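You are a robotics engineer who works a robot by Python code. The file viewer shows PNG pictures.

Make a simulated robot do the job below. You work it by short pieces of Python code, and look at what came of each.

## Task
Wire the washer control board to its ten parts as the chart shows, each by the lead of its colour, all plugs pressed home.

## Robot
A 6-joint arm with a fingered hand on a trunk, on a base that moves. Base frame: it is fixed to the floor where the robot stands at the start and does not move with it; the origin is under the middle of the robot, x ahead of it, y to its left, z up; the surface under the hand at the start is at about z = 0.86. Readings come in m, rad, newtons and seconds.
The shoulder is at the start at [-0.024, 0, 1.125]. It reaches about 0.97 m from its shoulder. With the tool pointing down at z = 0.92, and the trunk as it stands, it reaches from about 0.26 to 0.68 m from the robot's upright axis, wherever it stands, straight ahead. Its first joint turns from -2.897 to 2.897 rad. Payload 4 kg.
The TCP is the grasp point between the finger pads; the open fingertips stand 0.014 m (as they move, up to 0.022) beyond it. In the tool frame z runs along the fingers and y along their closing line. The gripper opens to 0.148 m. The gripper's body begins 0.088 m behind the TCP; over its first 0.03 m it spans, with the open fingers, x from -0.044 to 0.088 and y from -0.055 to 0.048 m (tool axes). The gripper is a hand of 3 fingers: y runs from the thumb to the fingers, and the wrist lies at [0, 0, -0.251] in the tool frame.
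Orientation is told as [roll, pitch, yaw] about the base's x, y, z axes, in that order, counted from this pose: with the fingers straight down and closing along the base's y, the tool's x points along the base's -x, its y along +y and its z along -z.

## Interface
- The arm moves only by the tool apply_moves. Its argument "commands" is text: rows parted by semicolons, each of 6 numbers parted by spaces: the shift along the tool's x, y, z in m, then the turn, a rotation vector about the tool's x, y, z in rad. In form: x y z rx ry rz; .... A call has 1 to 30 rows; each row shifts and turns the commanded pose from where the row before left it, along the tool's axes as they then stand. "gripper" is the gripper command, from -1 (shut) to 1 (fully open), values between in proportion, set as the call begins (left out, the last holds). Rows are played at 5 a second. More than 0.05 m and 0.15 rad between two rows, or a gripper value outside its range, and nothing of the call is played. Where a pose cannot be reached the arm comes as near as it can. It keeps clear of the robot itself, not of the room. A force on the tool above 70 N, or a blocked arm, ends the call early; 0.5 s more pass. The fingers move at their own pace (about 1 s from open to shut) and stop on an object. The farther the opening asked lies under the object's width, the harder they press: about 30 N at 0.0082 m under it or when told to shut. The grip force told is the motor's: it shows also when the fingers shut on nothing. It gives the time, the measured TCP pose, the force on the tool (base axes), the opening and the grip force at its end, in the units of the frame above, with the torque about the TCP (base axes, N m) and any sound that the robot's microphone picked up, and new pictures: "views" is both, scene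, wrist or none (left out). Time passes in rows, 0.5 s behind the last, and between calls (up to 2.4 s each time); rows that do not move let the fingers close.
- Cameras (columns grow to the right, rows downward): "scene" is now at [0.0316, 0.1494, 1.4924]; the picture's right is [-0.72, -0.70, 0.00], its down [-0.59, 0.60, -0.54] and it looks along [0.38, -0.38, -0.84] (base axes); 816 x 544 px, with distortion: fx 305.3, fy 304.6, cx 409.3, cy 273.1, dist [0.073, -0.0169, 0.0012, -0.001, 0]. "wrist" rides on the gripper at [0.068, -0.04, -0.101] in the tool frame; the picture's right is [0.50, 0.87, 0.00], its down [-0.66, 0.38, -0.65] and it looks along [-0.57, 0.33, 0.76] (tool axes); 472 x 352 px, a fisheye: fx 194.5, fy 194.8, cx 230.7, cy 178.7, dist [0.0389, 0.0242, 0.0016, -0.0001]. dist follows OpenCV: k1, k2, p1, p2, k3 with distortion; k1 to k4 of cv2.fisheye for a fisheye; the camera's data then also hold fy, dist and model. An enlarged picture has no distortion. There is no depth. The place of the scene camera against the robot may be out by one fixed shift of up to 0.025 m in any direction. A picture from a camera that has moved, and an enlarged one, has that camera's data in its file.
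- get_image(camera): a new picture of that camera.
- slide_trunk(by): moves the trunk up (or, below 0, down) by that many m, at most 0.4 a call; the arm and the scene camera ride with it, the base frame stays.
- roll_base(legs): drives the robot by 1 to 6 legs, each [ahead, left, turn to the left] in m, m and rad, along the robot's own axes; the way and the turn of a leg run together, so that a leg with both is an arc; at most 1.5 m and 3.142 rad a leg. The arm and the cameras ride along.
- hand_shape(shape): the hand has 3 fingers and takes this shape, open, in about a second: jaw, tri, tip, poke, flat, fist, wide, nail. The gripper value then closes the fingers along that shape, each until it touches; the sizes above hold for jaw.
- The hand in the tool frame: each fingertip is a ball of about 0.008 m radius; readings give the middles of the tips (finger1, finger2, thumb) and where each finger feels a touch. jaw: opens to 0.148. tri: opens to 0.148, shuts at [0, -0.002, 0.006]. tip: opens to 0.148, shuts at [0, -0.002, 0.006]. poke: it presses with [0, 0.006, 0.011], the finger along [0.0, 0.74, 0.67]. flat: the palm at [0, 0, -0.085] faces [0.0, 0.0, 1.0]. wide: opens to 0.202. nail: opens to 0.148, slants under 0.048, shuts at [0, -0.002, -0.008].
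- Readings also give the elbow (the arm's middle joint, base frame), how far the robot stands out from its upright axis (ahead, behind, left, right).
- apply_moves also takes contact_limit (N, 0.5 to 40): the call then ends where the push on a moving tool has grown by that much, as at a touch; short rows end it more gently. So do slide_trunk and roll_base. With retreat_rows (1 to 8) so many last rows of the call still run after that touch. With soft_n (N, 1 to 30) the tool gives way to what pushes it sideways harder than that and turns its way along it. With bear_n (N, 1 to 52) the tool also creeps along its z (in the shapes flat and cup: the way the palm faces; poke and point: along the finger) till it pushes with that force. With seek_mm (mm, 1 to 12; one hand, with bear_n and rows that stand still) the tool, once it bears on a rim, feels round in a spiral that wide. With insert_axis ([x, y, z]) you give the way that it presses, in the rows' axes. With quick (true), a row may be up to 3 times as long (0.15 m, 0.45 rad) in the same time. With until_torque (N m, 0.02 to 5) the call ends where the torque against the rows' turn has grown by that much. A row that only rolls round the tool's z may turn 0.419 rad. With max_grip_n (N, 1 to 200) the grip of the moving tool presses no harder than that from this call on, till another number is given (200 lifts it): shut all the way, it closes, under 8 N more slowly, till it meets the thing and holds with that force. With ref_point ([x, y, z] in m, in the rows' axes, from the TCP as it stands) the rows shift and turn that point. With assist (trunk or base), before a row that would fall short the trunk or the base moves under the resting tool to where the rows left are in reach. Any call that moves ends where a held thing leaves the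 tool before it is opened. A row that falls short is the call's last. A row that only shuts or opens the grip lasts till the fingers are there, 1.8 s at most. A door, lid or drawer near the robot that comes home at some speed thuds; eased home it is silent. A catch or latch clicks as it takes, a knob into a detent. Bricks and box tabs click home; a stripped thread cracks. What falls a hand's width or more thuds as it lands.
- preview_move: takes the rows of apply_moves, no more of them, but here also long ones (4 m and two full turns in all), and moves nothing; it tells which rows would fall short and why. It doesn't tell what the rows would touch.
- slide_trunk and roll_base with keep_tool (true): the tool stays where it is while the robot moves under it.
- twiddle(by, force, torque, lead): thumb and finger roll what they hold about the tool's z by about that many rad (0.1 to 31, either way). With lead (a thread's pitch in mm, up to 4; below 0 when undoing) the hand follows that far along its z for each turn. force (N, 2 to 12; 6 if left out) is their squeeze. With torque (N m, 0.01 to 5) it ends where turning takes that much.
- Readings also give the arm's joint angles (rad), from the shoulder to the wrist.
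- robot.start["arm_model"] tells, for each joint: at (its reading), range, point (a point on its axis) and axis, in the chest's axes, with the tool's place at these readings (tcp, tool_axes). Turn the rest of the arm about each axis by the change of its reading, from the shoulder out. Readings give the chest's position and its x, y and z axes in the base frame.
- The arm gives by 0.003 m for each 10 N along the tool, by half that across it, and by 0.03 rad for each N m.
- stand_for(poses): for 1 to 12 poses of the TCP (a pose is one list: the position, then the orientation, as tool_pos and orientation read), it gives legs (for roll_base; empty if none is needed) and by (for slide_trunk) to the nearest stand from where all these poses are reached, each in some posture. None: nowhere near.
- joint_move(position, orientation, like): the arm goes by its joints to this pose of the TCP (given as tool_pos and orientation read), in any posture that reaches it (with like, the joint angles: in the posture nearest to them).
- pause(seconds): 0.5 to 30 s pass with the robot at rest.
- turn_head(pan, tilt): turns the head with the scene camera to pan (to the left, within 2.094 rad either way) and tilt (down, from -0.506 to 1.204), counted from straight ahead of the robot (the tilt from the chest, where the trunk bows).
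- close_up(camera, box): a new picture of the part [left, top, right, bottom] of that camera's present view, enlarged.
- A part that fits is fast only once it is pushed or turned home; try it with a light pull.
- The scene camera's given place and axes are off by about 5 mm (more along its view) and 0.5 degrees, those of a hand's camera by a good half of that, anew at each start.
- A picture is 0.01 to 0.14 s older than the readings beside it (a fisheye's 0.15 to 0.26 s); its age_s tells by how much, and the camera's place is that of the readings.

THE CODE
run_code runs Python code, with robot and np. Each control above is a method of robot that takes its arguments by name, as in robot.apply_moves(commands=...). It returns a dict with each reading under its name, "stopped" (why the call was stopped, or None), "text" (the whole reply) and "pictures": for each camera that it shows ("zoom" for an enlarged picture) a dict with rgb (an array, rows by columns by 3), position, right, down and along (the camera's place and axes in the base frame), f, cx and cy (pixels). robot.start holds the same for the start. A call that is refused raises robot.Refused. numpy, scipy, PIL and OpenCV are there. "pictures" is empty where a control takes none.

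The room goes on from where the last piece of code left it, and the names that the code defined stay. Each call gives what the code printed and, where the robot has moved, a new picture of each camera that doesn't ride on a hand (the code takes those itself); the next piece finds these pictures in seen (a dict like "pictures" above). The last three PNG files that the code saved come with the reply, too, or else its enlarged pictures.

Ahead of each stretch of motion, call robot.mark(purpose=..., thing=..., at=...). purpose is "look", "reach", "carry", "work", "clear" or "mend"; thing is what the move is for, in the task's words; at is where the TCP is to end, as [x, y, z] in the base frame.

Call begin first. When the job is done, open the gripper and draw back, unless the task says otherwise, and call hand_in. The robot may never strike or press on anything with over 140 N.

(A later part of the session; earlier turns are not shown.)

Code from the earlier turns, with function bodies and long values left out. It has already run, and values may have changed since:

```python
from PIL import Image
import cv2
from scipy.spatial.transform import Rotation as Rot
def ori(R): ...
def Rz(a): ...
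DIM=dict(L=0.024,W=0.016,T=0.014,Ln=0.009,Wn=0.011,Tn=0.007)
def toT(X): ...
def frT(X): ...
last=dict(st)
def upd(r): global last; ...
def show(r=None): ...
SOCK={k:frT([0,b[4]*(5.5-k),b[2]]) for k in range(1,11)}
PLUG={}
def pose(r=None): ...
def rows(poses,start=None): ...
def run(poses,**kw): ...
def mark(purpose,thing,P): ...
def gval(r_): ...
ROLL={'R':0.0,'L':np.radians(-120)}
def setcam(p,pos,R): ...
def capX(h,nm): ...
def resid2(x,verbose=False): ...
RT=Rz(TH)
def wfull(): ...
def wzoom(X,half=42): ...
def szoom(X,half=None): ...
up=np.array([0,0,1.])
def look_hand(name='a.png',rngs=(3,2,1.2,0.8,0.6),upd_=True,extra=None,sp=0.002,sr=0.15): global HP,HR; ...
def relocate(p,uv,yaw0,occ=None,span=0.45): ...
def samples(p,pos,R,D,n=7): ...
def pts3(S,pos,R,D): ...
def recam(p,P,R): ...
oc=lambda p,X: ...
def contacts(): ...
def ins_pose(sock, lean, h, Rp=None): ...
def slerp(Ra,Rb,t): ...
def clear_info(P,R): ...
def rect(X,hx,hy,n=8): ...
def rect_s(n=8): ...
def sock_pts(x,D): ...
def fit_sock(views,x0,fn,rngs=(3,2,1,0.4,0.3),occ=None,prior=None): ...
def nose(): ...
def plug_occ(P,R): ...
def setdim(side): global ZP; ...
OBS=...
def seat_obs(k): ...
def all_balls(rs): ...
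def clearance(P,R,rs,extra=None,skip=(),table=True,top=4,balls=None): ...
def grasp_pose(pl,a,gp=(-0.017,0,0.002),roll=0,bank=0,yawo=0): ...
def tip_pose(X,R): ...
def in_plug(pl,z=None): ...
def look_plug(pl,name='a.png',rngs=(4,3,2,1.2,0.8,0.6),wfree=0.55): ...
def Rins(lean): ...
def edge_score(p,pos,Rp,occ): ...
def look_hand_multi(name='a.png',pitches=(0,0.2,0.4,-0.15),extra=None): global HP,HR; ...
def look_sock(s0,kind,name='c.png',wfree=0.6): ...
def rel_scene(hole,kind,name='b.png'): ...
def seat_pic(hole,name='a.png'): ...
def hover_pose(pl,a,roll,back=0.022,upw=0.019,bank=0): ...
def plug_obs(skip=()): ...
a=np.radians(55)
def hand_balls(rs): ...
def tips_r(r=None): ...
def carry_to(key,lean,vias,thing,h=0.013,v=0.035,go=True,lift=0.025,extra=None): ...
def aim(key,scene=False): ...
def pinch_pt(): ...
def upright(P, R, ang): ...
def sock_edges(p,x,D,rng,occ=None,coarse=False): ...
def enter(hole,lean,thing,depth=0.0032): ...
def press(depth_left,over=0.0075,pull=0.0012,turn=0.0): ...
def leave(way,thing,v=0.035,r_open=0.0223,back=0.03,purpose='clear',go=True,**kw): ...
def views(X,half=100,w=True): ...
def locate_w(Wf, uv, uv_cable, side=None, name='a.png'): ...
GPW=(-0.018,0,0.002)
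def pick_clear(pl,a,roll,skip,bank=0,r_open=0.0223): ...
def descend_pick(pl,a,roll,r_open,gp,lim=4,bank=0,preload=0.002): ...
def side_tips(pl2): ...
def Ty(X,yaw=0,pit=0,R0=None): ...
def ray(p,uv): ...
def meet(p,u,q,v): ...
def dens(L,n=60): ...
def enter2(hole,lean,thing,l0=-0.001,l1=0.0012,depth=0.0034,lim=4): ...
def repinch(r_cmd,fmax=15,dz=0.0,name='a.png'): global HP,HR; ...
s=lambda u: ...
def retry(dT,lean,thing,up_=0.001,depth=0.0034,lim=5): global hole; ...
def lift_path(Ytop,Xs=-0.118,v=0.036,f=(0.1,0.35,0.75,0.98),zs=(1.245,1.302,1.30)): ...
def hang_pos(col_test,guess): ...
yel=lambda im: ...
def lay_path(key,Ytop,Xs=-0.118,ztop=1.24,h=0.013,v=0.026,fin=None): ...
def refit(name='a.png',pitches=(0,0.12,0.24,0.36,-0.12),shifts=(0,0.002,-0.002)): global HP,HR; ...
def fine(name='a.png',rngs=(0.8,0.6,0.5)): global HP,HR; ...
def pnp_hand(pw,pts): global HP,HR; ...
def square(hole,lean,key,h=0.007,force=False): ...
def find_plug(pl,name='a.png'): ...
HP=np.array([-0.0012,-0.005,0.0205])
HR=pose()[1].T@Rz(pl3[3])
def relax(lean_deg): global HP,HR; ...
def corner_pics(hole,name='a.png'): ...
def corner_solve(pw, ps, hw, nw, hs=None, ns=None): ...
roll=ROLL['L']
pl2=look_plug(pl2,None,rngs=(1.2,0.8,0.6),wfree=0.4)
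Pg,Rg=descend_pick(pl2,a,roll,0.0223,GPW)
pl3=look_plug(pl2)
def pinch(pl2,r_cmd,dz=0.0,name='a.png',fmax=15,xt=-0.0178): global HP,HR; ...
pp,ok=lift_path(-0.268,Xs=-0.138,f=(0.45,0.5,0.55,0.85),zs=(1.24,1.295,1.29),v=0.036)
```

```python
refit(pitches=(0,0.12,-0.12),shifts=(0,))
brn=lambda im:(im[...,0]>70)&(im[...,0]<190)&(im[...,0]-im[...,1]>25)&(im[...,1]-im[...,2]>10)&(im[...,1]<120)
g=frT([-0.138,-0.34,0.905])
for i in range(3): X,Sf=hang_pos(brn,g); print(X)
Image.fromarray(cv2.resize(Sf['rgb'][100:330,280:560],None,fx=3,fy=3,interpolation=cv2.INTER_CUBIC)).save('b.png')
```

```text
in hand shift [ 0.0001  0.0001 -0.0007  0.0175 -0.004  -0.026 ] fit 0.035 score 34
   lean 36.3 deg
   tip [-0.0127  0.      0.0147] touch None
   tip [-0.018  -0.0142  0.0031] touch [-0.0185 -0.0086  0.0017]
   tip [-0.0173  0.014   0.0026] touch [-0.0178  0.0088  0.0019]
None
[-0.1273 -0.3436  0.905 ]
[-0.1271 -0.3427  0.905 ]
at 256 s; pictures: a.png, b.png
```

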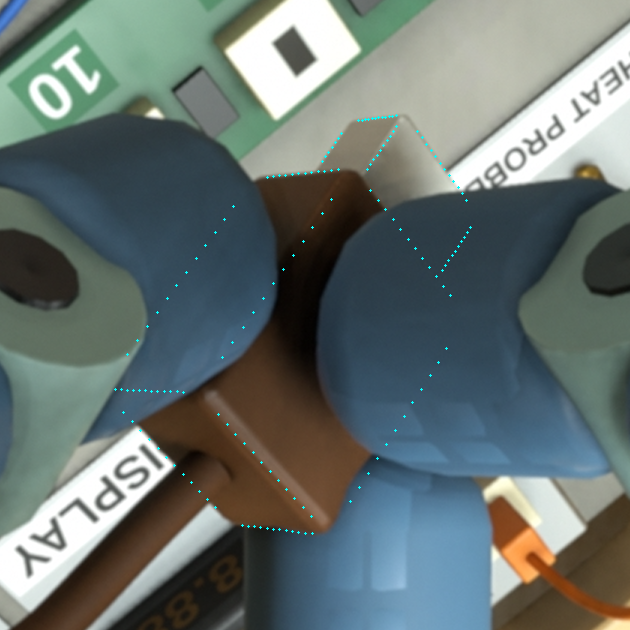

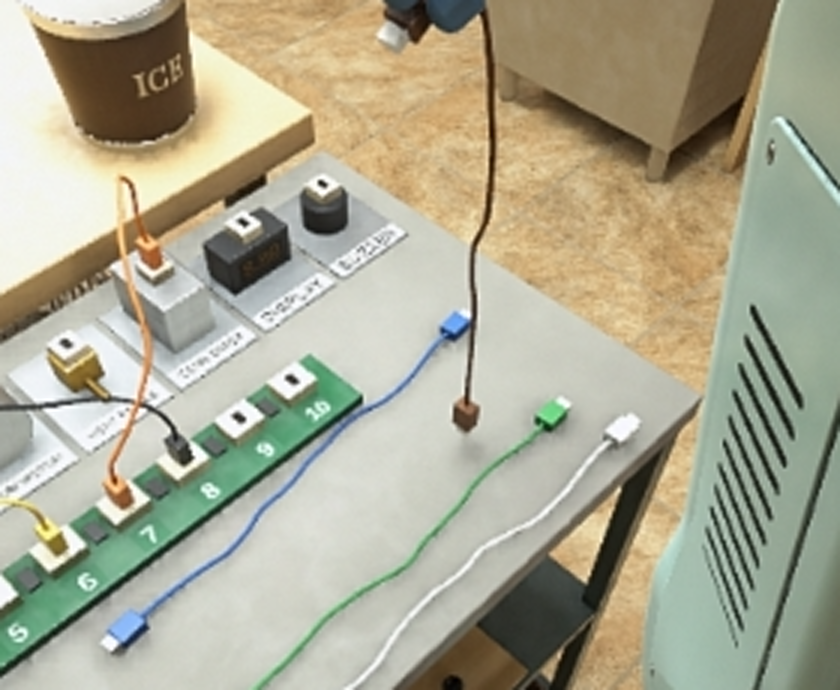

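```python
relax(33)
pp,ok=lay_path(5,-0.268,Xs=-0.142,ztop=1.243,h=0.012)
if ok:
    mark('carry','brown lead',ins_pose(SOCK[5],1,-0.009)[0]); run(pp)
    refit(pitches=(0,0.12,-0.12),shifts=(0,)); hole=look_sock(SOCK[5],'board'); print(toT(hole))
```

```text
lean 33.00132653099677
n 23 ikerr 0.0000 max dq [0.11 0.09 0.   0.09 0.09 0.09 0.16] end q [-0.54  0.66  0.    1.62 -0.62  1.14  0.46] min|q6| 0.94
path clear (25.6, 's5', 25) seat [(4.6, 's5', 25), (5.9, 's4', 18), (14.5, 'c4', 22)]
  wrist [-0.0044  0.1782  1.136 ] cam [-0.0694  0.1352  0.9868] maxX fingers 0.050 low 0.912 tilt 33.0
every row is in reach
fingertips at the last pose, as now bent (base frame): [[0.589, -0.244, 0.92], [0.6, -0.26, 0.925], [0.572, -0.252, 0.924]]
t 261.0 stop None T [0.0049 0.0423 0.9257] F [0.5, 0.4, 0.1] M [-0.02, -0.02, 0.0] gap 0.0158 gf 5.8
    {'fingertips': [[0.0049, 0.0035, 0.0012], [-0.0123, 0.0109, 0.0053], [0.0, -0.0154, 0.006]], 'touch': [None, [-0.0108, 0.0064, 0.005], [-0.0019, -0.0102, 0.0054]], 'joint angles': [-0.532, 0.667, 0.0, 1.618, -0.625, 1.145, 0.464], "joints allow a turn about the tool's z of": [2.443, -3.491]}
in hand shift [ 0.0001 -0.     -0.0001 -0.0085 -0.0005  0.0014] fit 0.036 score 34
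   lean 37.0 deg
   tip [-0.014  -0.0013  0.0155] touch None
   tip [-0.0191 -0.0142  0.0023] touch [-0.0194 -0.0095  0.0023]
   tip [-0.0167  0.0147  0.0036] touch [-0.0172  0.0091  0.004 ]
socket shift [0.0007 0.0038 0.    ] yaw 0.001 fit 0.021 | free [ 0.001   0.0033 -0.0004] 0.005 [8 8 8 8] | nose-hole [ 0.0035 -0.0008  0.0112]
[0.001  0.0334 0.8863]
at 261 s; pictures: scene, a.png, c.png
```

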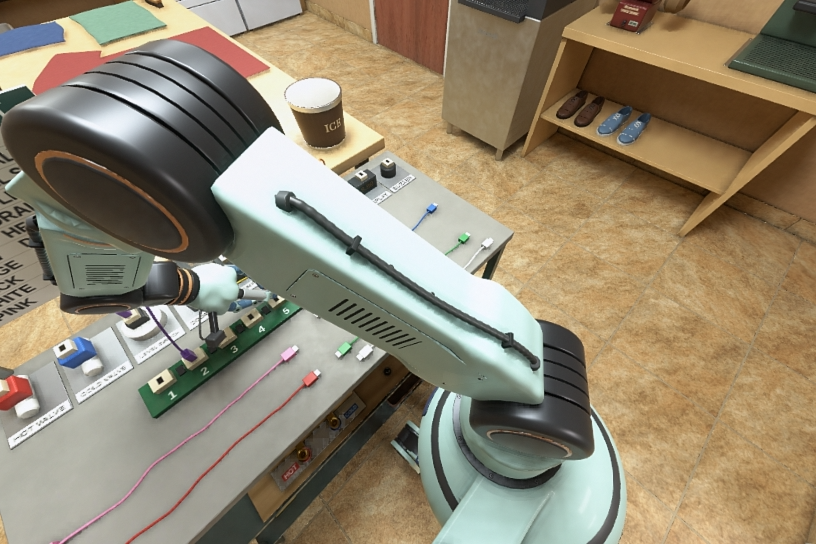

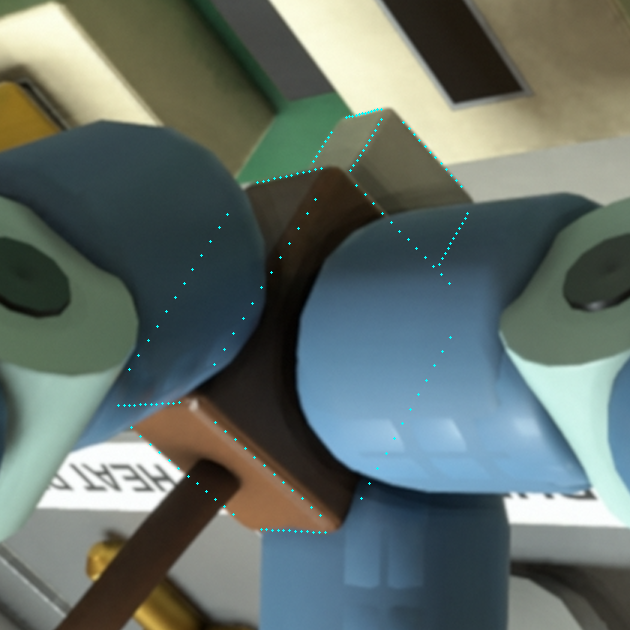

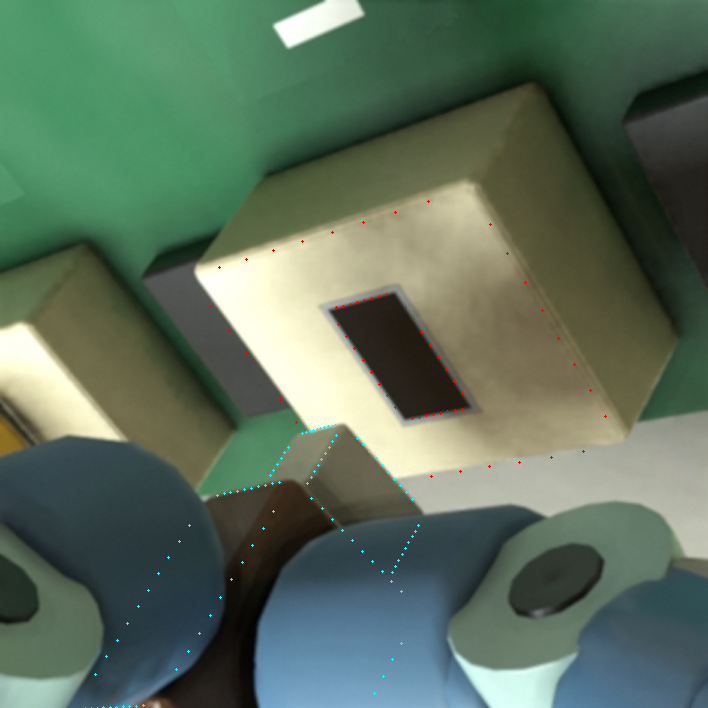

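```python
mark('work','brown lead',ins_pose(hole,1,-0.009)[0])
hole=square(hole,1,5,h=0.0065,force=True)
```

```text
turn 0.128
t 262.0 stop None T [-0.0018  0.0424  0.9184] F [-0.1, -0.1, -1.0] M [-0.02, -0.01, 0.0] gap 0.0154 gf 6.3
    {'fingertips': [[0.0049, 0.0035, 0.0012], [-0.011, 0.011, 0.0051], [0.0002, -0.0157, 0.0062]], 'touch': [None, [-0.0101, 0.0066, 0.0052], [-0.0025, -0.0101, 0.0063]], 'joint angles': [-0.562, 0.707, 0.0, 1.599, -0.661, 1.194, 0.616], "joints allow a turn about the tool's z of": [2.269, -3.491]}
fine [ 0.0002 -0.      0.0002 -0.032  -0.0045  0.0106] fit 0.037 score 35 lean 37.3
   tip [-0.0142 -0.0016  0.0153] touch None
   tip [-0.0188 -0.0138  0.0029] touch [-0.019  -0.0093  0.0024]
   tip [-0.0165  0.0151  0.0039] touch [-0.0169  0.0089  0.0032]
socket shift [-0.0033 -0.0021  0.    ] yaw -0.010 fit 0.019 | free [-0.003  -0.0025 -0.0003] 0.018 [8 2 6 8] | nose-hole [ 0.0009 -0.0002  0.0044]
at 262 s; pictures: scene, a.png, c.png
```

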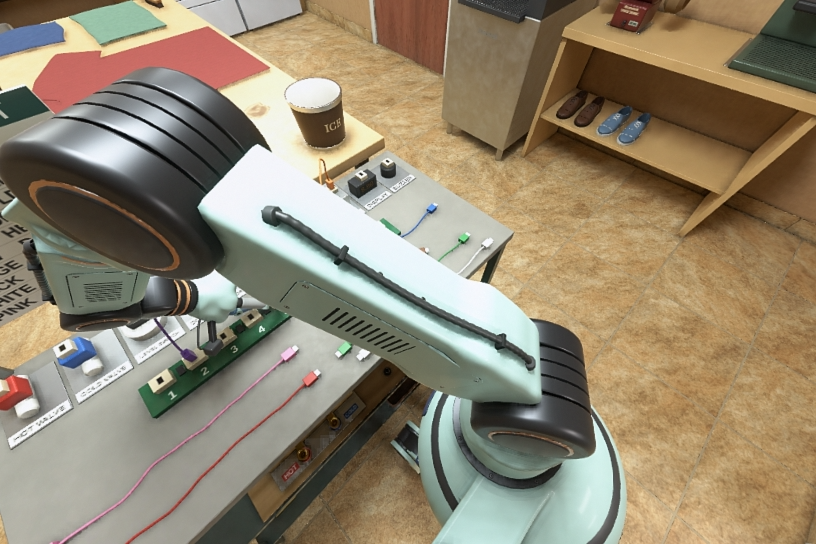

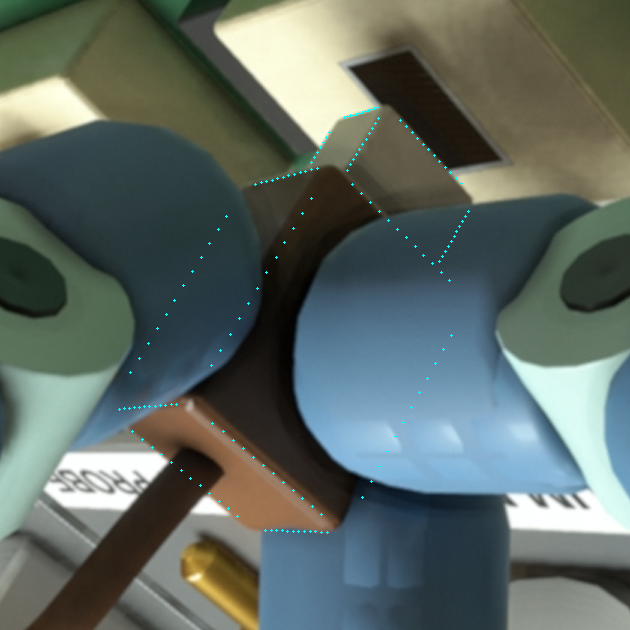

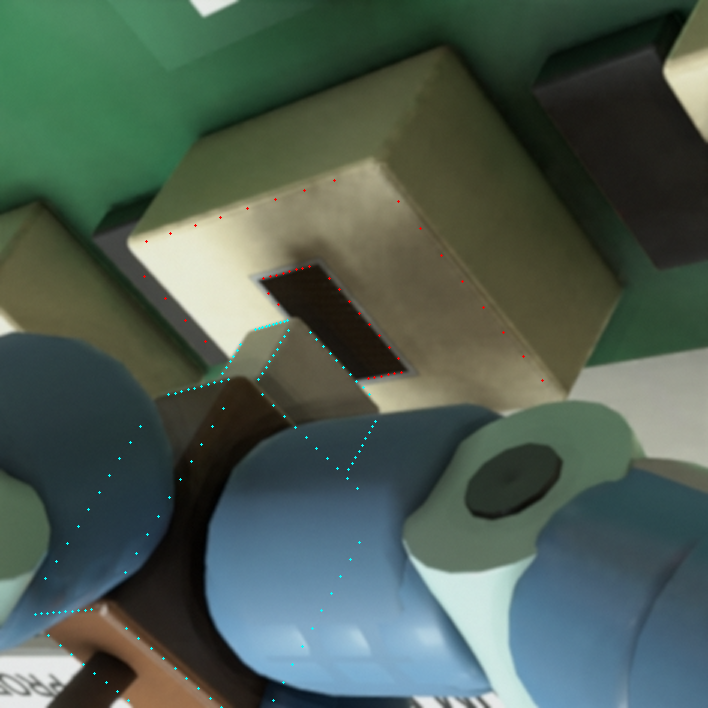

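```python
print(toT(pose()[0]))
r=upd(robot.pause(seconds=0.5)); show(r); fine('a.png',rngs=(1.0,0.6,0.5)); hole=look_sock(hole,'board')
```

```text
[-0.0018  0.0424  0.9184]
t 262.5 stop None T [-0.0018  0.0425  0.9184] F [0.9, 0.4, -0.8] M [0.02, 0.02, 0.02] gap 0.0154 gf 6.4
    {'mean force': [0.09, 0.04, -0.03], 'fingertips': [[0.0049, 0.0035, 0.0012], [-0.011, 0.011, 0.0051], [0.0002, -0.0157, 0.0062]], 'touch': [None, [-0.0104, 0.006, 0.0049], [-0.0015, -0.0099, 0.0066]], 'joint angles': [-0.56, 0.707, 0.0, 1.6, -0.661, 1.194, 0.616]}
fine [-0.0001  0.0001  0.0003 -0.013   0.0017  0.0007] fit 0.030 score 36 lean 37.2
   tip [-0.0141 -0.0019  0.015 ] touch None
   tip [-0.0187 -0.0139  0.0024] touch [-0.0195 -0.009   0.0018]
   tip [-0.0164  0.0149  0.0038] touch [-0.016   0.0089  0.0037]
socket shift [ 0.0015 -0.0004  0.    ] yaw 0.001 fit 0.008 | free [ 0.0016 -0.0005 -0.0001] 0.010 [8 1 5 8] | nose-hole [-0.0008  0.0005  0.0045]
at 263 s; pictures: scene, a.png, c.png
```

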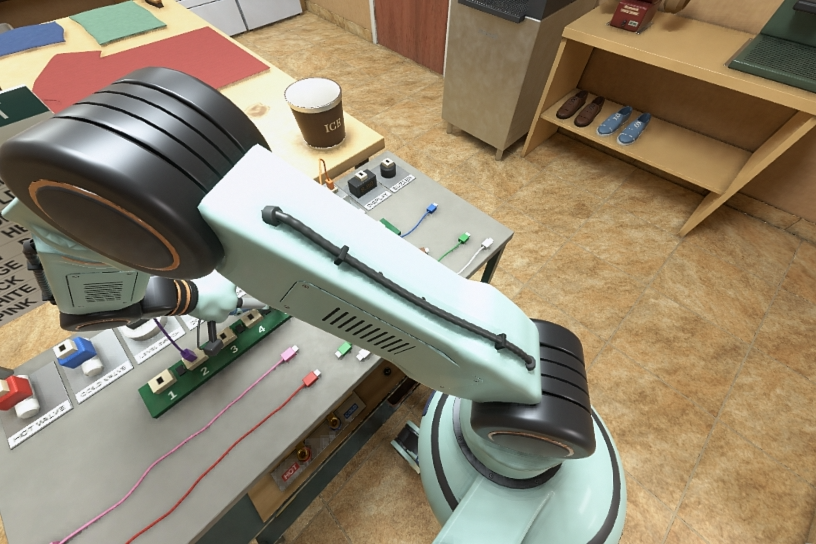

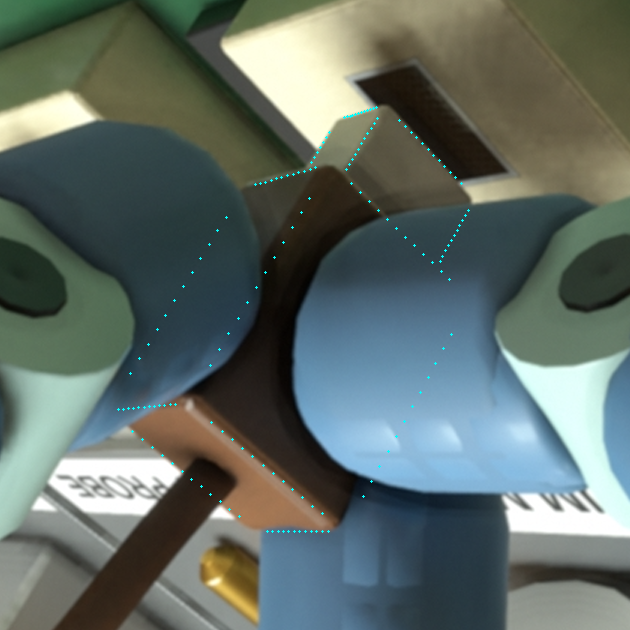

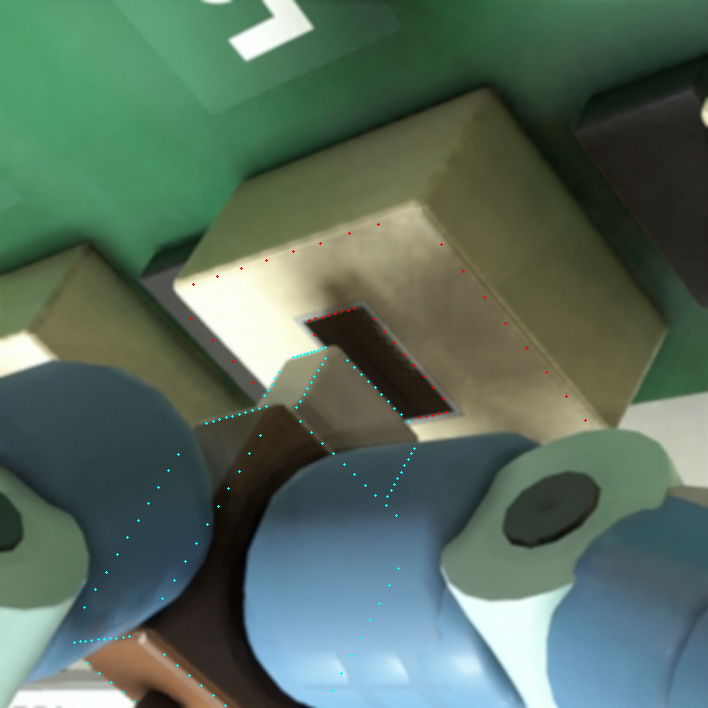

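```python
def run(poses,settle=None,**kw):
    poses=list(poses)
    if settle is None: settle=0 if ('contact_limit' in kw or len(poses)>1 and np.allclose(poses[-1][0],poses[-2][0]) and np.allclose(poses[-1][1],poses[-2][1])) else 2
    R_=rows(poses+[poses[-1]]*settle)
    n=int(np.ceil(len(R_)/30)); k=30
    for i in range(0,len(R_),k):
        r=upd(robot.apply_moves(commands='; '.join(R_[i:i+k]),**kw))
        if r['stopped']: break
    show(r); return r
enter2(hole,1,'brown lead',l0=-0.0002,l1=0.0004,depth=0.0032,lim=3.5)
```

```text
t 264.5 stop None T [-0.0007  0.0441  0.9139] F [0.2, 0.0, 1.8] M [-0.02, 0.0, 0.01] gap 0.0154 gf 6.3
    {'mean force': [0.06, 0.16, 1.33], 'fingertips': [[0.0049, 0.0035, 0.0012], [-0.011, 0.011, 0.0051], [0.0002, -0.0157, 0.0062]], 'touch': [None, [-0.01, 0.0062, 0.0057], [-0.0014, -0.0099, 0.0057]], 'joint angles': [-0.555, 0.737, 0.0, 1.566, -0.646, 1.216, 0.649], "joints allow a turn about the tool's z of": [2.269, -3.665]}
nose-hole [-0.0001  0.0019  0.0001] rows 9
at 265 s; pictures: scene, a.png
```

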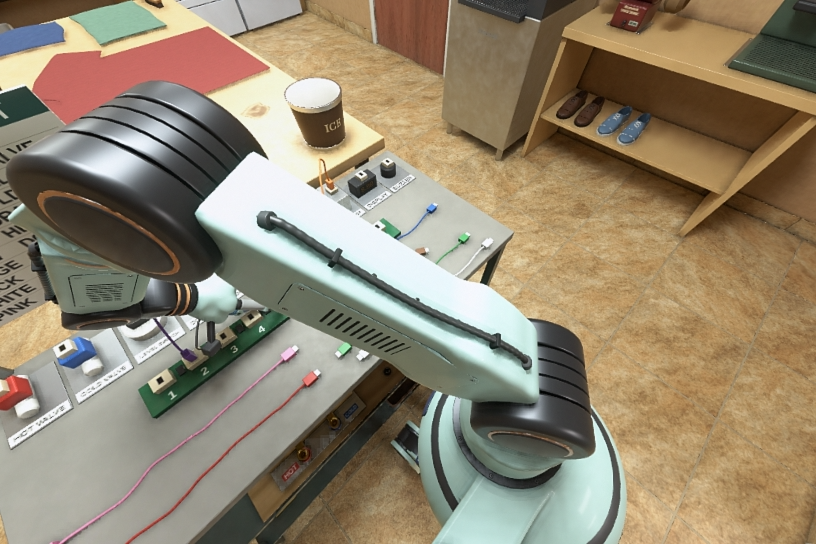

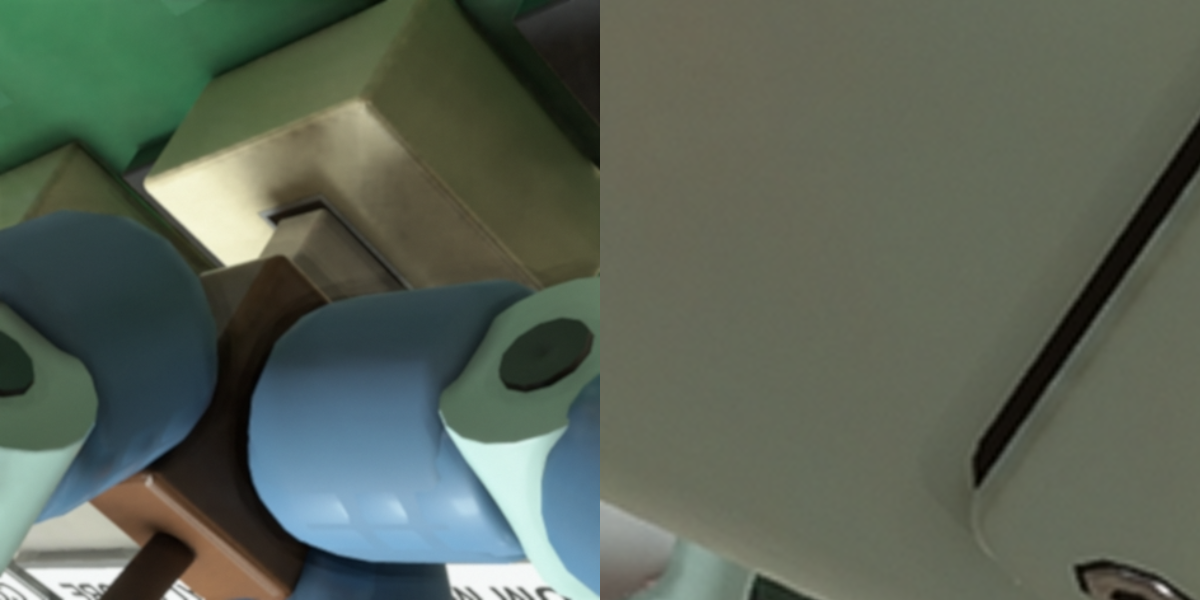

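```python
def press(depth_left,over=0.0075,pull=0.0012,turn=0.0,pre=0,**kw):
    P,R=pose(); tot=depth_left+over; k=int(np.ceil(tot/0.0022))
    def at(d,f): 
        P_,R_=upright(P,R,turn*f); return P_-up*d,R_
    pp=[at(0.0004*(i+1),0.15*(i+1)) for i in range(pre)]+[at(tot*(i+1)/k,min(1,(i+1+pre*0.45)/3)) for i in range(k)]+[at(tot,1)]
    pp+=[at(depth_left+over*0.45,1)]+[at(depth_left-pull,1)]*3
    r=run(pp,contact_limit=25,**kw); print('sunk',(pose()[0]-P)@RT); return r
r=press(0.0055,over=0.008,pull=0.002,turn=np.radians(9),pre=2,gripper=gval(0.010),max_grip_n=16); seat_pic(hole)
```

```text
t 267.6 stop None T [0.0004 0.0435 0.9068] F [0.8, 0.2, -7.7] M [0.07, -0.07, 0.05] gap 0.0113 gf 16.2
    {'mean force': [0.27, 0.3, -5.83], 'fingertips': [[0.003, 0.0004, 0.0012], [-0.01, 0.012, 0.0048], [0.0006, -0.0141, 0.0062]], 'touch': [[-0.0023, 0.0046, 0.0103], [-0.0061, 0.0081, 0.005], [-0.0024, -0.0088, 0.0061]], 'joint angles': [-0.506, 0.667, 0.0, 1.646, -0.564, 1.059, 0.579], "joints allow a turn about the tool's z of": [2.443, -3.491], 'heard': 'snap'}
sunk [ 0.0011 -0.0005 -0.0071]
at 268 s; pictures: scene, a.png
```

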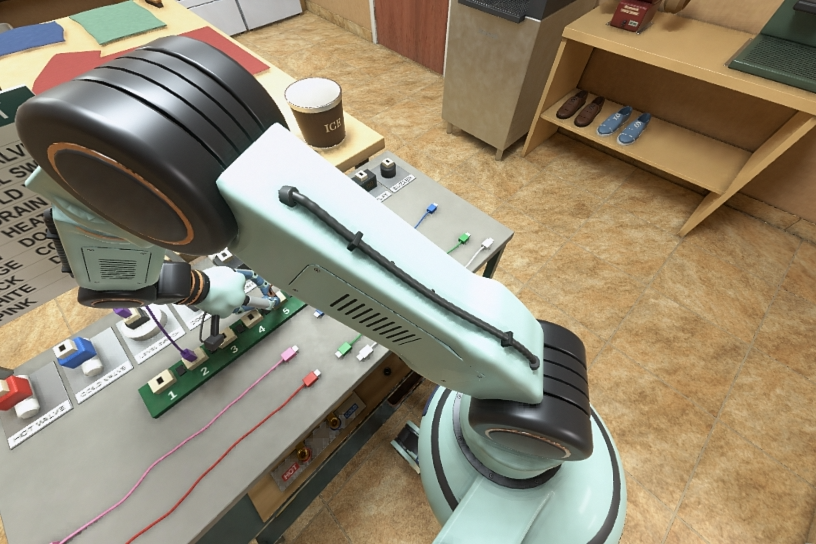

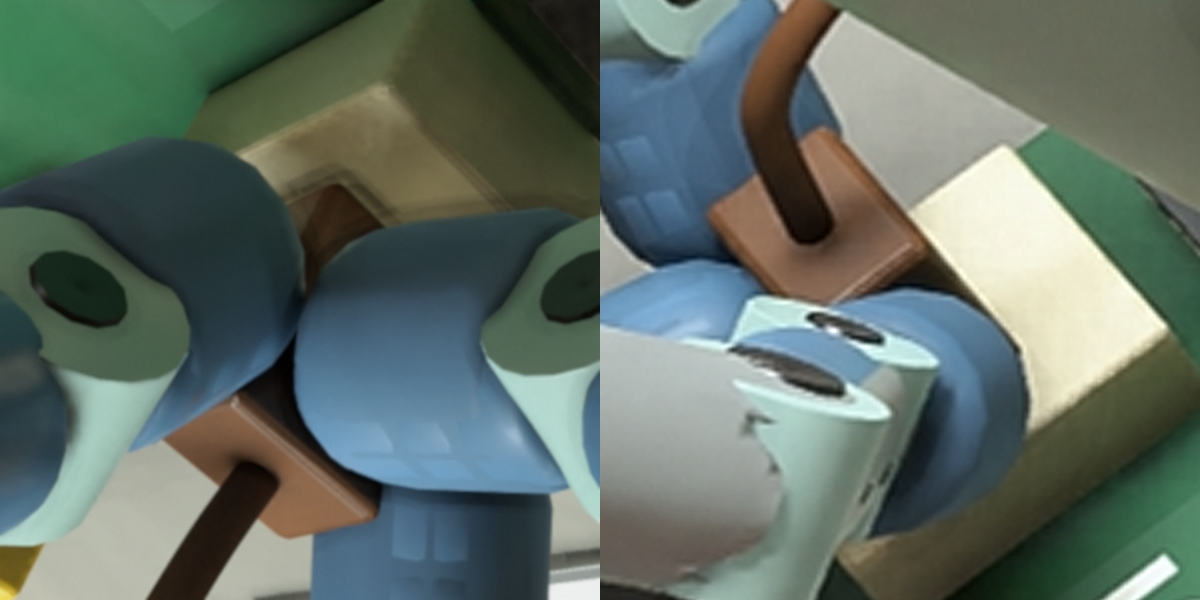

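```python
seat_obs(5); PLUG.pop(('brown','L'))
Wf=wfull(); Image.fromarray(cv2.resize(Wf['rgb'],None,fx=2,fy=2,interpolation=cv2.INTER_CUBIC)).save('a.png')
Image.fromarray(cv2.resize(wzoom(frT([-0.125,-0.31,0.868]),36)['rgb'],None,fx=1.5,fy=1.5)).save('b.png')
```

```text
at 268 s; pictures: a.png, b.png
```

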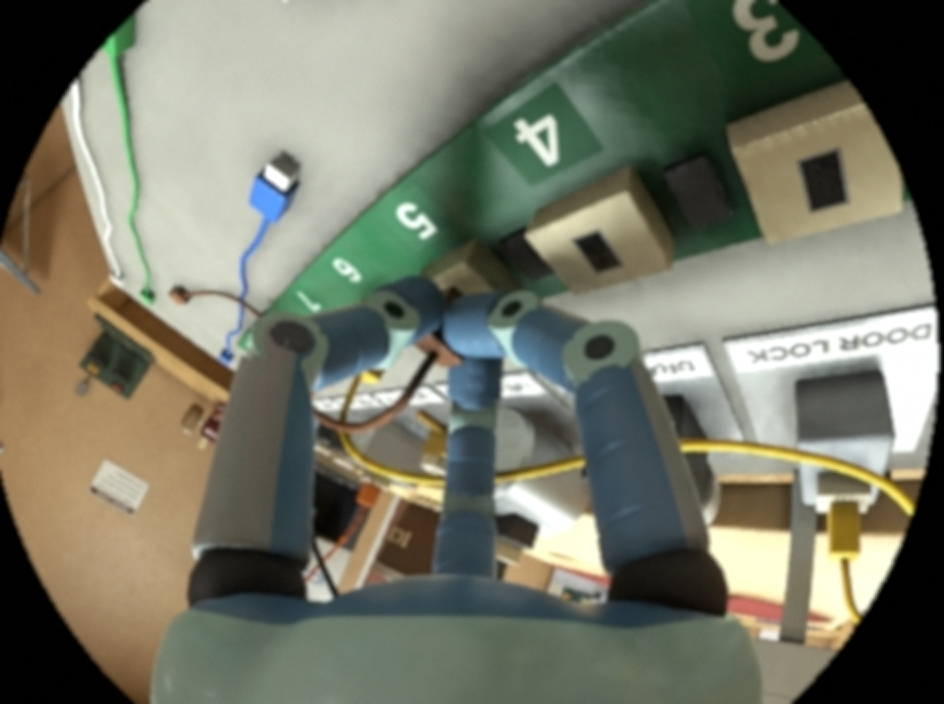

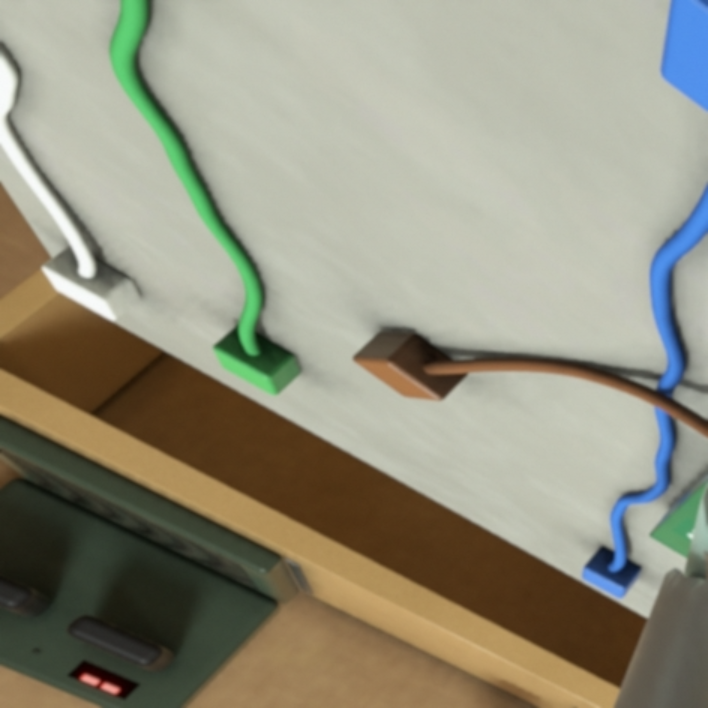

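```python
pl=locate_w(Wf,(181,296),(215,292),side=False,name='b.png'); PLUG[('brown','R')]=pl.copy(); roll=ROLL['R']
print(pick_clear(pl,a,roll,[('brown','R')]))
P,R=pose(); Ph,Rh=hover_pose(pl,a,roll,back=0.028,upw=0.026); n=Rz(pl[3])[:,0]
way=[(frT([-0.085,0.04,1.0]),slerp(R,Rh,0.05)),(frT([-0.135,-0.11,1.04]),slerp(R,Rh,0.5)),(Ph+up*0.05-n*0.02-RT[:,0]*0.008,slerp(R,Rh,0.92)),(Ph,Rh)]
pp=leave(way,'brown lead',go=False)
# the heat probe with a typical R-grip
HPs,HRs=HP.copy(),HR.copy()
Pg,Rg=grasp_pose(pl,a,gp=GPW,roll=0); HR=Rg.T@Rz(pl[3]); HP=np.array([-0.0008,-0.005,0.0205]); rs=[0.0145,0.0145,0.0075]
for lean in (-1,1):
  for tdeg in (0,5,9):
    Pi,Ri=ins_pose(SOCK['heat'],lean,-0.0075); G=Pi+Ri@np.array([0,0.003,0.005]); Rd=Rot.from_rotvec(-(Ri@HR[:,1])*np.radians(tdeg)).as_matrix()
    print(lean,tdeg,clearance(G+Rd@(Pi-G),Rd@Ri,rs,top=4))
HP,HR=HPs,HRs
print({k:OBS[k] for k in ('heat','heat_s','coin','coin_s','plug_coin','drum','drum_s')})
```

```text
side False [-0.1328 -0.3079  0.8667] yaw -2.001 score 37
[(10.8, 'board', 35), (40.2, 's10', 33), (np.float64(92.5), 'greenR', 0)]
n 18 ikerr 0.0000 max dq [0.08 0.1  0.   0.12 0.07 0.05 0.13] end q [-0.04  0.66  0.    2.   -0.92  1.15 -0.33] min|q6| 1.06
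path clear (23.3, 'table', 25)
-1 0 [(3.1, 'heat_s', 77), (6.4, 'plug_coin', 55), (10.5, 'coin', 61), (14.0, 'coin_s', 59)]
-1 5 [(3.9, 'heat_s', 77), (12.6, 'plug_coin', 56), (15.5, 'coin', 61), (15.9, 'heat', 77)]
-1 9 [(4.5, 'heat_s', 77), (16.5, 'heat', 77), (17.1, 'plug_coin', 57), (19.7, 'coin', 61)]
1 0 [(-16.0, 'drum', 60), (-7.4, 'plug_drum', 82), (-1.8, 'drum_s', 55), (3.1, 'heat_s', 77)]
1 5 [(-13.8, 'drum', 60), (-0.5, 'plug_drum', 52), (3.9, 'heat_s', 77), (4.7, 'drum_s', 56)]
1 9 [(-10.5, 'drum', 61), (4.5, 'heat_s', 77), (5.7, 'plug_drum', 52), (9.6, 'drum_s', 57)]
{'heat': ((np.float64(0.13528080769128759), np.float64(-0.16658511281618987), 0.85), (np.float64(0.16928080769128756), np.float64(-0.13258511281618984), np.float64(0.8957038708394389))), 'heat_s': ((np.float64(0.13828080769128756), np.float64(-0.16158511281618987), 0.85), (np.float64(0.16628080769128759), np.float64(-0.13758511281618985), np.float64(0.9077038708394389))), 'coin': ((np.float64(0.11565806757169758), np.float64(-0.2749796757540401), 0.85), (np.float64(0.1896580675716976), np.float64(-0.22497967575404007), np.float64(0.9215317746319349))), 'coin_s': ((np.float64(0.13865806757169757), np.float64(-0.2619796757540401), 0.85), (np.float64(0.1666580675716976), np.float64(-0.23797967575404005), np.float64(0.9335317746319349))), 'plug_coin': ((np.float64(0.14365806757169758), np.float64(-0.25647967575404007), 0.85), (np.float64(0.1616580675716976), np.float64(-0.24347967575404006), np.float64(0.957531774631935))), 'drum': ((np.float64(0.11038422054335562), np.float64(-0.08920658133616516), 0.85), (np.float64(0.19438422054335563), np.float64(-0.009206581336165157), np.float64(0.9521608809704806))), 'drum_s': ((np.float64(0.1383842205433556), np.float64(-0.06120658133616516), 0.85), (np.float64(0.16638422054335564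), np.float64(-0.037206581336165154), np.float64(0.9641608809704806)))}
at 268 s; pictures: b.png
```

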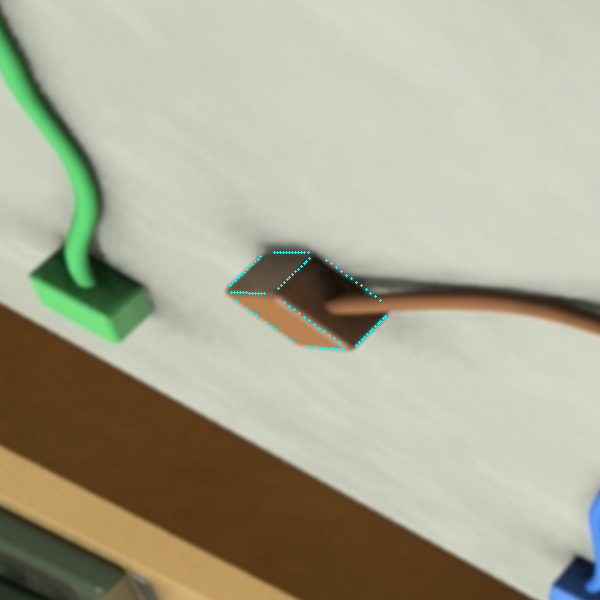

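```python
pp=leave(way,'brown lead',purpose='reach')
pl2=find_plug(pl)
```

```text
n 18 ikerr 0.0000 max dq [0.08 0.1  0.   0.12 0.07 0.05 0.13] end q [-0.04  0.66  0.    2.   -0.92  1.15 -0.33] min|q6| 1.06
path clear (23.3, 'table', 25)
t 271.7 stop None T [-0.1169 -0.2655  0.9075] F [-0.3, -0.1, 0.2] M [0.0, 0.01, -0.02] gap 0.0302 gf 0.0
    {'mean force': [-0.06, -0.36, 0.0], 'fingertips': [[0.0189, 0.011, 0.0062], [-0.0198, 0.0115, 0.0063], [0.0007, -0.0234, 0.0062]], 'joint angles': [-0.049, 0.654, 0.0, 2.009, -0.918, 1.159, -0.326], "joints allow a turn about the tool's z of": [3.316, -2.618]}
score 52.692638158138514 [0.     0.0007 0.    ]
plug moved by [ 0.0001 -0.0001 -0.0002] -0.002 fit 0.05 free dz -0.0003 0.049 | T [-0.1327 -0.3074  0.8665] yaw -2.030
at 272 s; pictures: scene, a.png
```

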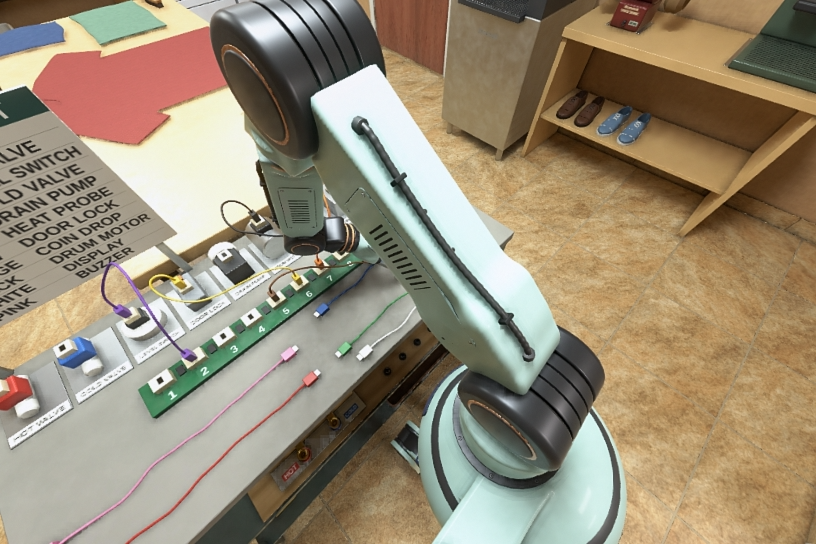

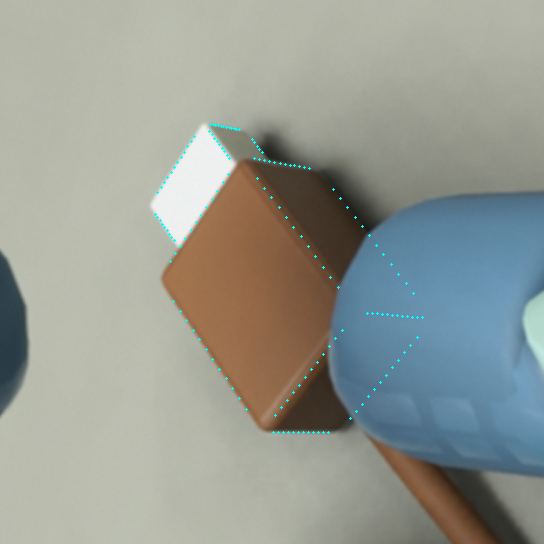

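```python
def do_pick(pl2,roll,thing,skip,r_open=0.0223,r_cmd=0.012,fmax=15,a_=None,gp=None):
    a_=a if a_ is None else a_; gp=GPW if gp is None else gp
    print(pick_clear(pl2,a_,roll,skip,r_open=r_open))
    Pg,Rg=grasp_pose(pl2,a_,gp=gp,roll=roll); mark('reach',thing,Pg)
    descend_pick(pl2,a_,roll,r_open,gp)
    pl3=look_plug(pl2,'b.png'); st=side_tips(pl3); print(st)
    if abs(st[:,1].mean())<0.004 and st[:,2].max()<0.0045+(0.002 if DIM['T']>0.015 else 0) and abs(st[:,0].mean()+0.018)<0.004:
        pinch(pl3,r_cmd,dz=-0.001,fmax=fmax)
    else: print('NOT PINCHED')
    return pl3
pl3=do_pick(pl2,roll,'brown lead',[('brown','R')])
vias=[((-0.13,-0.27,0.99),0.15),((-0.08,-0.18,1.12),0.55),((0.05,-0.115,1.17),0.9),((0.145,-0.13,1.08),1.0)]
pp=carry_to('heat',-1,vias,'brown lead',go=False)
```

```text
[(9.6, 'board', 35), (38.7, 's10', 32), (np.float64(92.9), 'greenR', 0)]
t 275.6 stop None T [-0.1233 -0.2929  0.8796] F [1.4, 0.6, 6.7] M [0.05, -0.07, -0.02] gap 0.029 gf 0.1
    {'fingertips': [[0.0188, 0.0087, 0.0065], [-0.0175, 0.0101, 0.0065], [0.0007, -0.0234, 0.0062]], 'touch': [[0.0217, 0.016, 0.0113], [-0.0213, 0.0178, 0.0108], None], 'joint angles': [0.019, 0.716, 0.0, 2.002, -0.969, 1.1, -0.291], "joints allow a turn about the tool's z of": [3.316, -2.618], 'a touch in row 12; it went on from row 13': ''}
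off target [ 0.0019 -0.0006  0.0009] tips z [np.float64(0.0085), np.float64(0.0075), np.float64(0.0349)]
plug moved by [0.0004 0.0005 0.0004] -0.001 fit 0.043 free dz 0.0003 0.04 | T [-0.1323 -0.307   0.8669] yaw -2.031
[[-0.0172  0.0193  0.0008]
 [-0.0163 -0.017   0.0018]]
t 277.0 stop None T [-0.1242 -0.2928  0.8789] F [-0.8, 1.0, 0.9] M [-0.02, -0.01, 0.01] gap 0.0162 gf 15.2
    {'mean force': [-0.09, 0.14, 0.64], 'fingertips': [[0.0145, 0.0033, 0.0042], [-0.0139, 0.004, 0.0039], [-0.0001, -0.0059, 0.0007]], 'touch': [[0.0094, 0.0042, 0.0031], [-0.0088, 0.004, 0.0044], [-0.0001, -0.0027, 0.0054]], 'joint angles': [0.017, 0.721, 0.0, 2.002, -0.969, 1.098, -0.286], "joints allow a turn about the tool's z of": [3.142, -2.618]}
in hand shift [ 0.0001  0.0001 -0.0002  0.0033 -0.0016  0.0018] fit 0.036 score 32
   lean 37.4 deg
   tip [-0.017  -0.0142  0.0034] touch [-0.0184 -0.0091  0.0033]
   tip [-0.0178  0.0142  0.0029] touch [-0.0174  0.0091  0.0026]
   tip [-0.0143  0.0005  0.0127] touch [-0.0125  0.0004  0.0073]
[ 0.0004 -0.0044  0.0198]
n 24 ikerr 0.0000 max dq [0.03 0.13 0.   0.11 0.13 0.06 0.17] end q [ 0.33  0.9   0.    1.06  0.68  1.35 -2.15] min|q6| 1.05
path clear (10.8, 'plug_coin', 58) seat [(0.2, 'plug_coin', 55), (2.3, 'coin', 61), (5.5, 'heat_s', 77)]
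  wrist [ 0.152  -0.3105  1.1475] cam [ 0.082  -0.2528  1.0057] maxX fingers 0.204 low 0.933 tilt 37.4
at 277 s; pictures: scene, b.png, a.png
```

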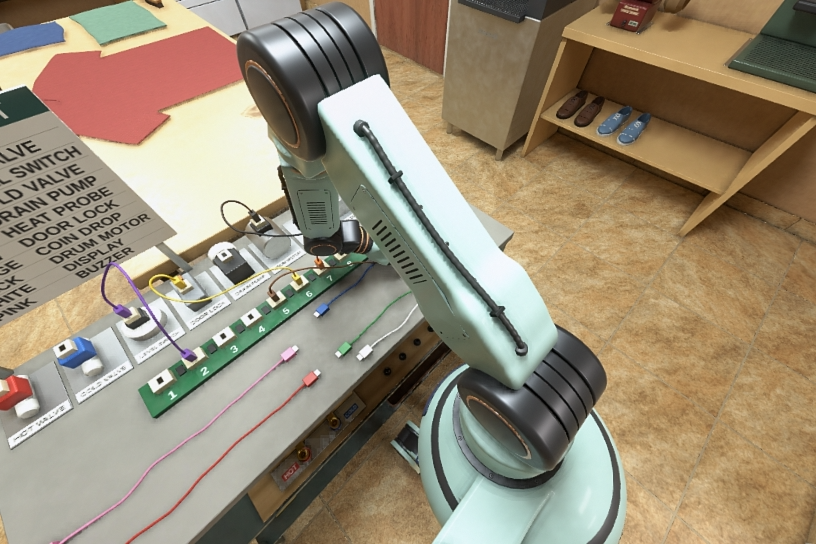

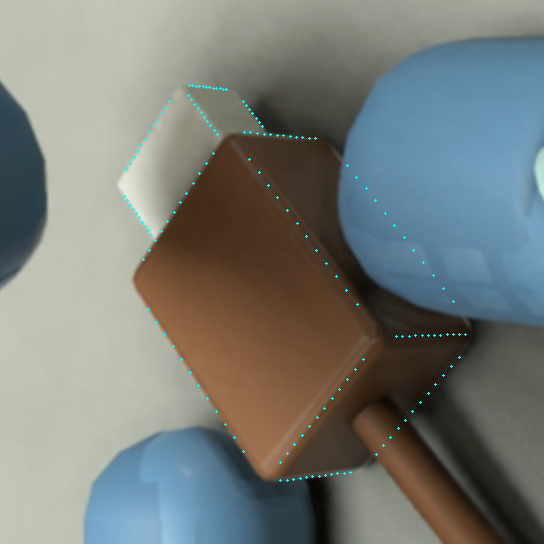

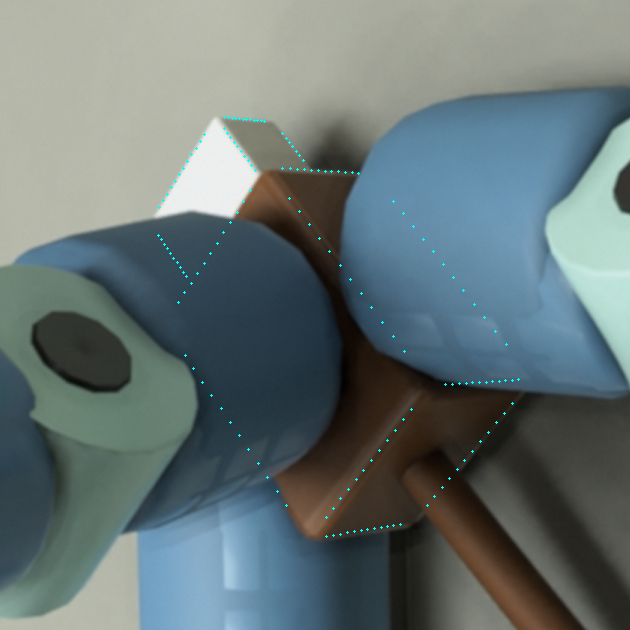

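```python
relax(34.5)
pp=carry_to('heat',-1,vias,'brown lead',h=0.012)
refit(pitches=(0,0.12,-0.12),shifts=(0,)); hole=look_sock(SOCK['heat'],'part'); print(toT(hole))
```

```text
lean 34.50002134830042
n 24 ikerr 0.0000 max dq [0.03 0.13 0.   0.11 0.13 0.06 0.17] end q [ 0.32  0.88  0.    1.08  0.64  1.32 -2.13] min|q6| 1.06
path clear (13.0, 'plug_coin', 59) seat [(3.8, 'plug_coin', 55), (5.1, 'coin', 61), (6.0, 'heat_s', 77)]
  wrist [ 0.152  -0.3002  1.1542] cam [ 0.082  -0.2497  1.0096] maxX fingers 0.204 low 0.934 tilt 34.5
t 282.5 stop None T [ 0.1545 -0.1588  0.9418] F [-0.9, 0.0, 0.2] M [-0.03, 0.03, 0.0] gap 0.016 gf 15.1
    {'mean force': [0.35, 0.09, -0.3], 'fingertips': [[0.0141, 0.003, 0.0043], [-0.0139, 0.0027, 0.0047], [-0.0001, -0.0059, 0.0007]], 'touch': [[0.009, 0.0039, 0.0041], [-0.0089, 0.0029, 0.0044], [-0.0003, -0.0015, 0.003]], 'joint angles': [0.314, 0.895, 0.0, 1.068, 0.634, 1.312, -2.129], "joints allow a turn about the tool's z of": [5.061, -0.873]}
in hand shift [-0.0001 -0.      0.0001 -0.0045  0.0012 -0.0014] fit 0.029 score 28
   lean 35.3 deg
   tip [-0.0158 -0.0141  0.0027] touch [-0.0166 -0.009   0.0021]
   tip [-0.0161  0.0139  0.003 ] touch [-0.0163  0.0089  0.0029]
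   tip [-0.014   0.0001  0.0122] touch [-0.0147  0.0003  0.0073]
socket shift [-0.0005 -0.0021  0.    ] yaw 0.001 fit 0.043 | free [ 0.0006 -0.0004 -0.0016] 0.008 [4 8 7 8] | nose-hole [ 0.0011 -0.0012  0.0084]
[ 0.1527 -0.1503  0.9063]
at 283 s; pictures: scene, a.png, c.png
```

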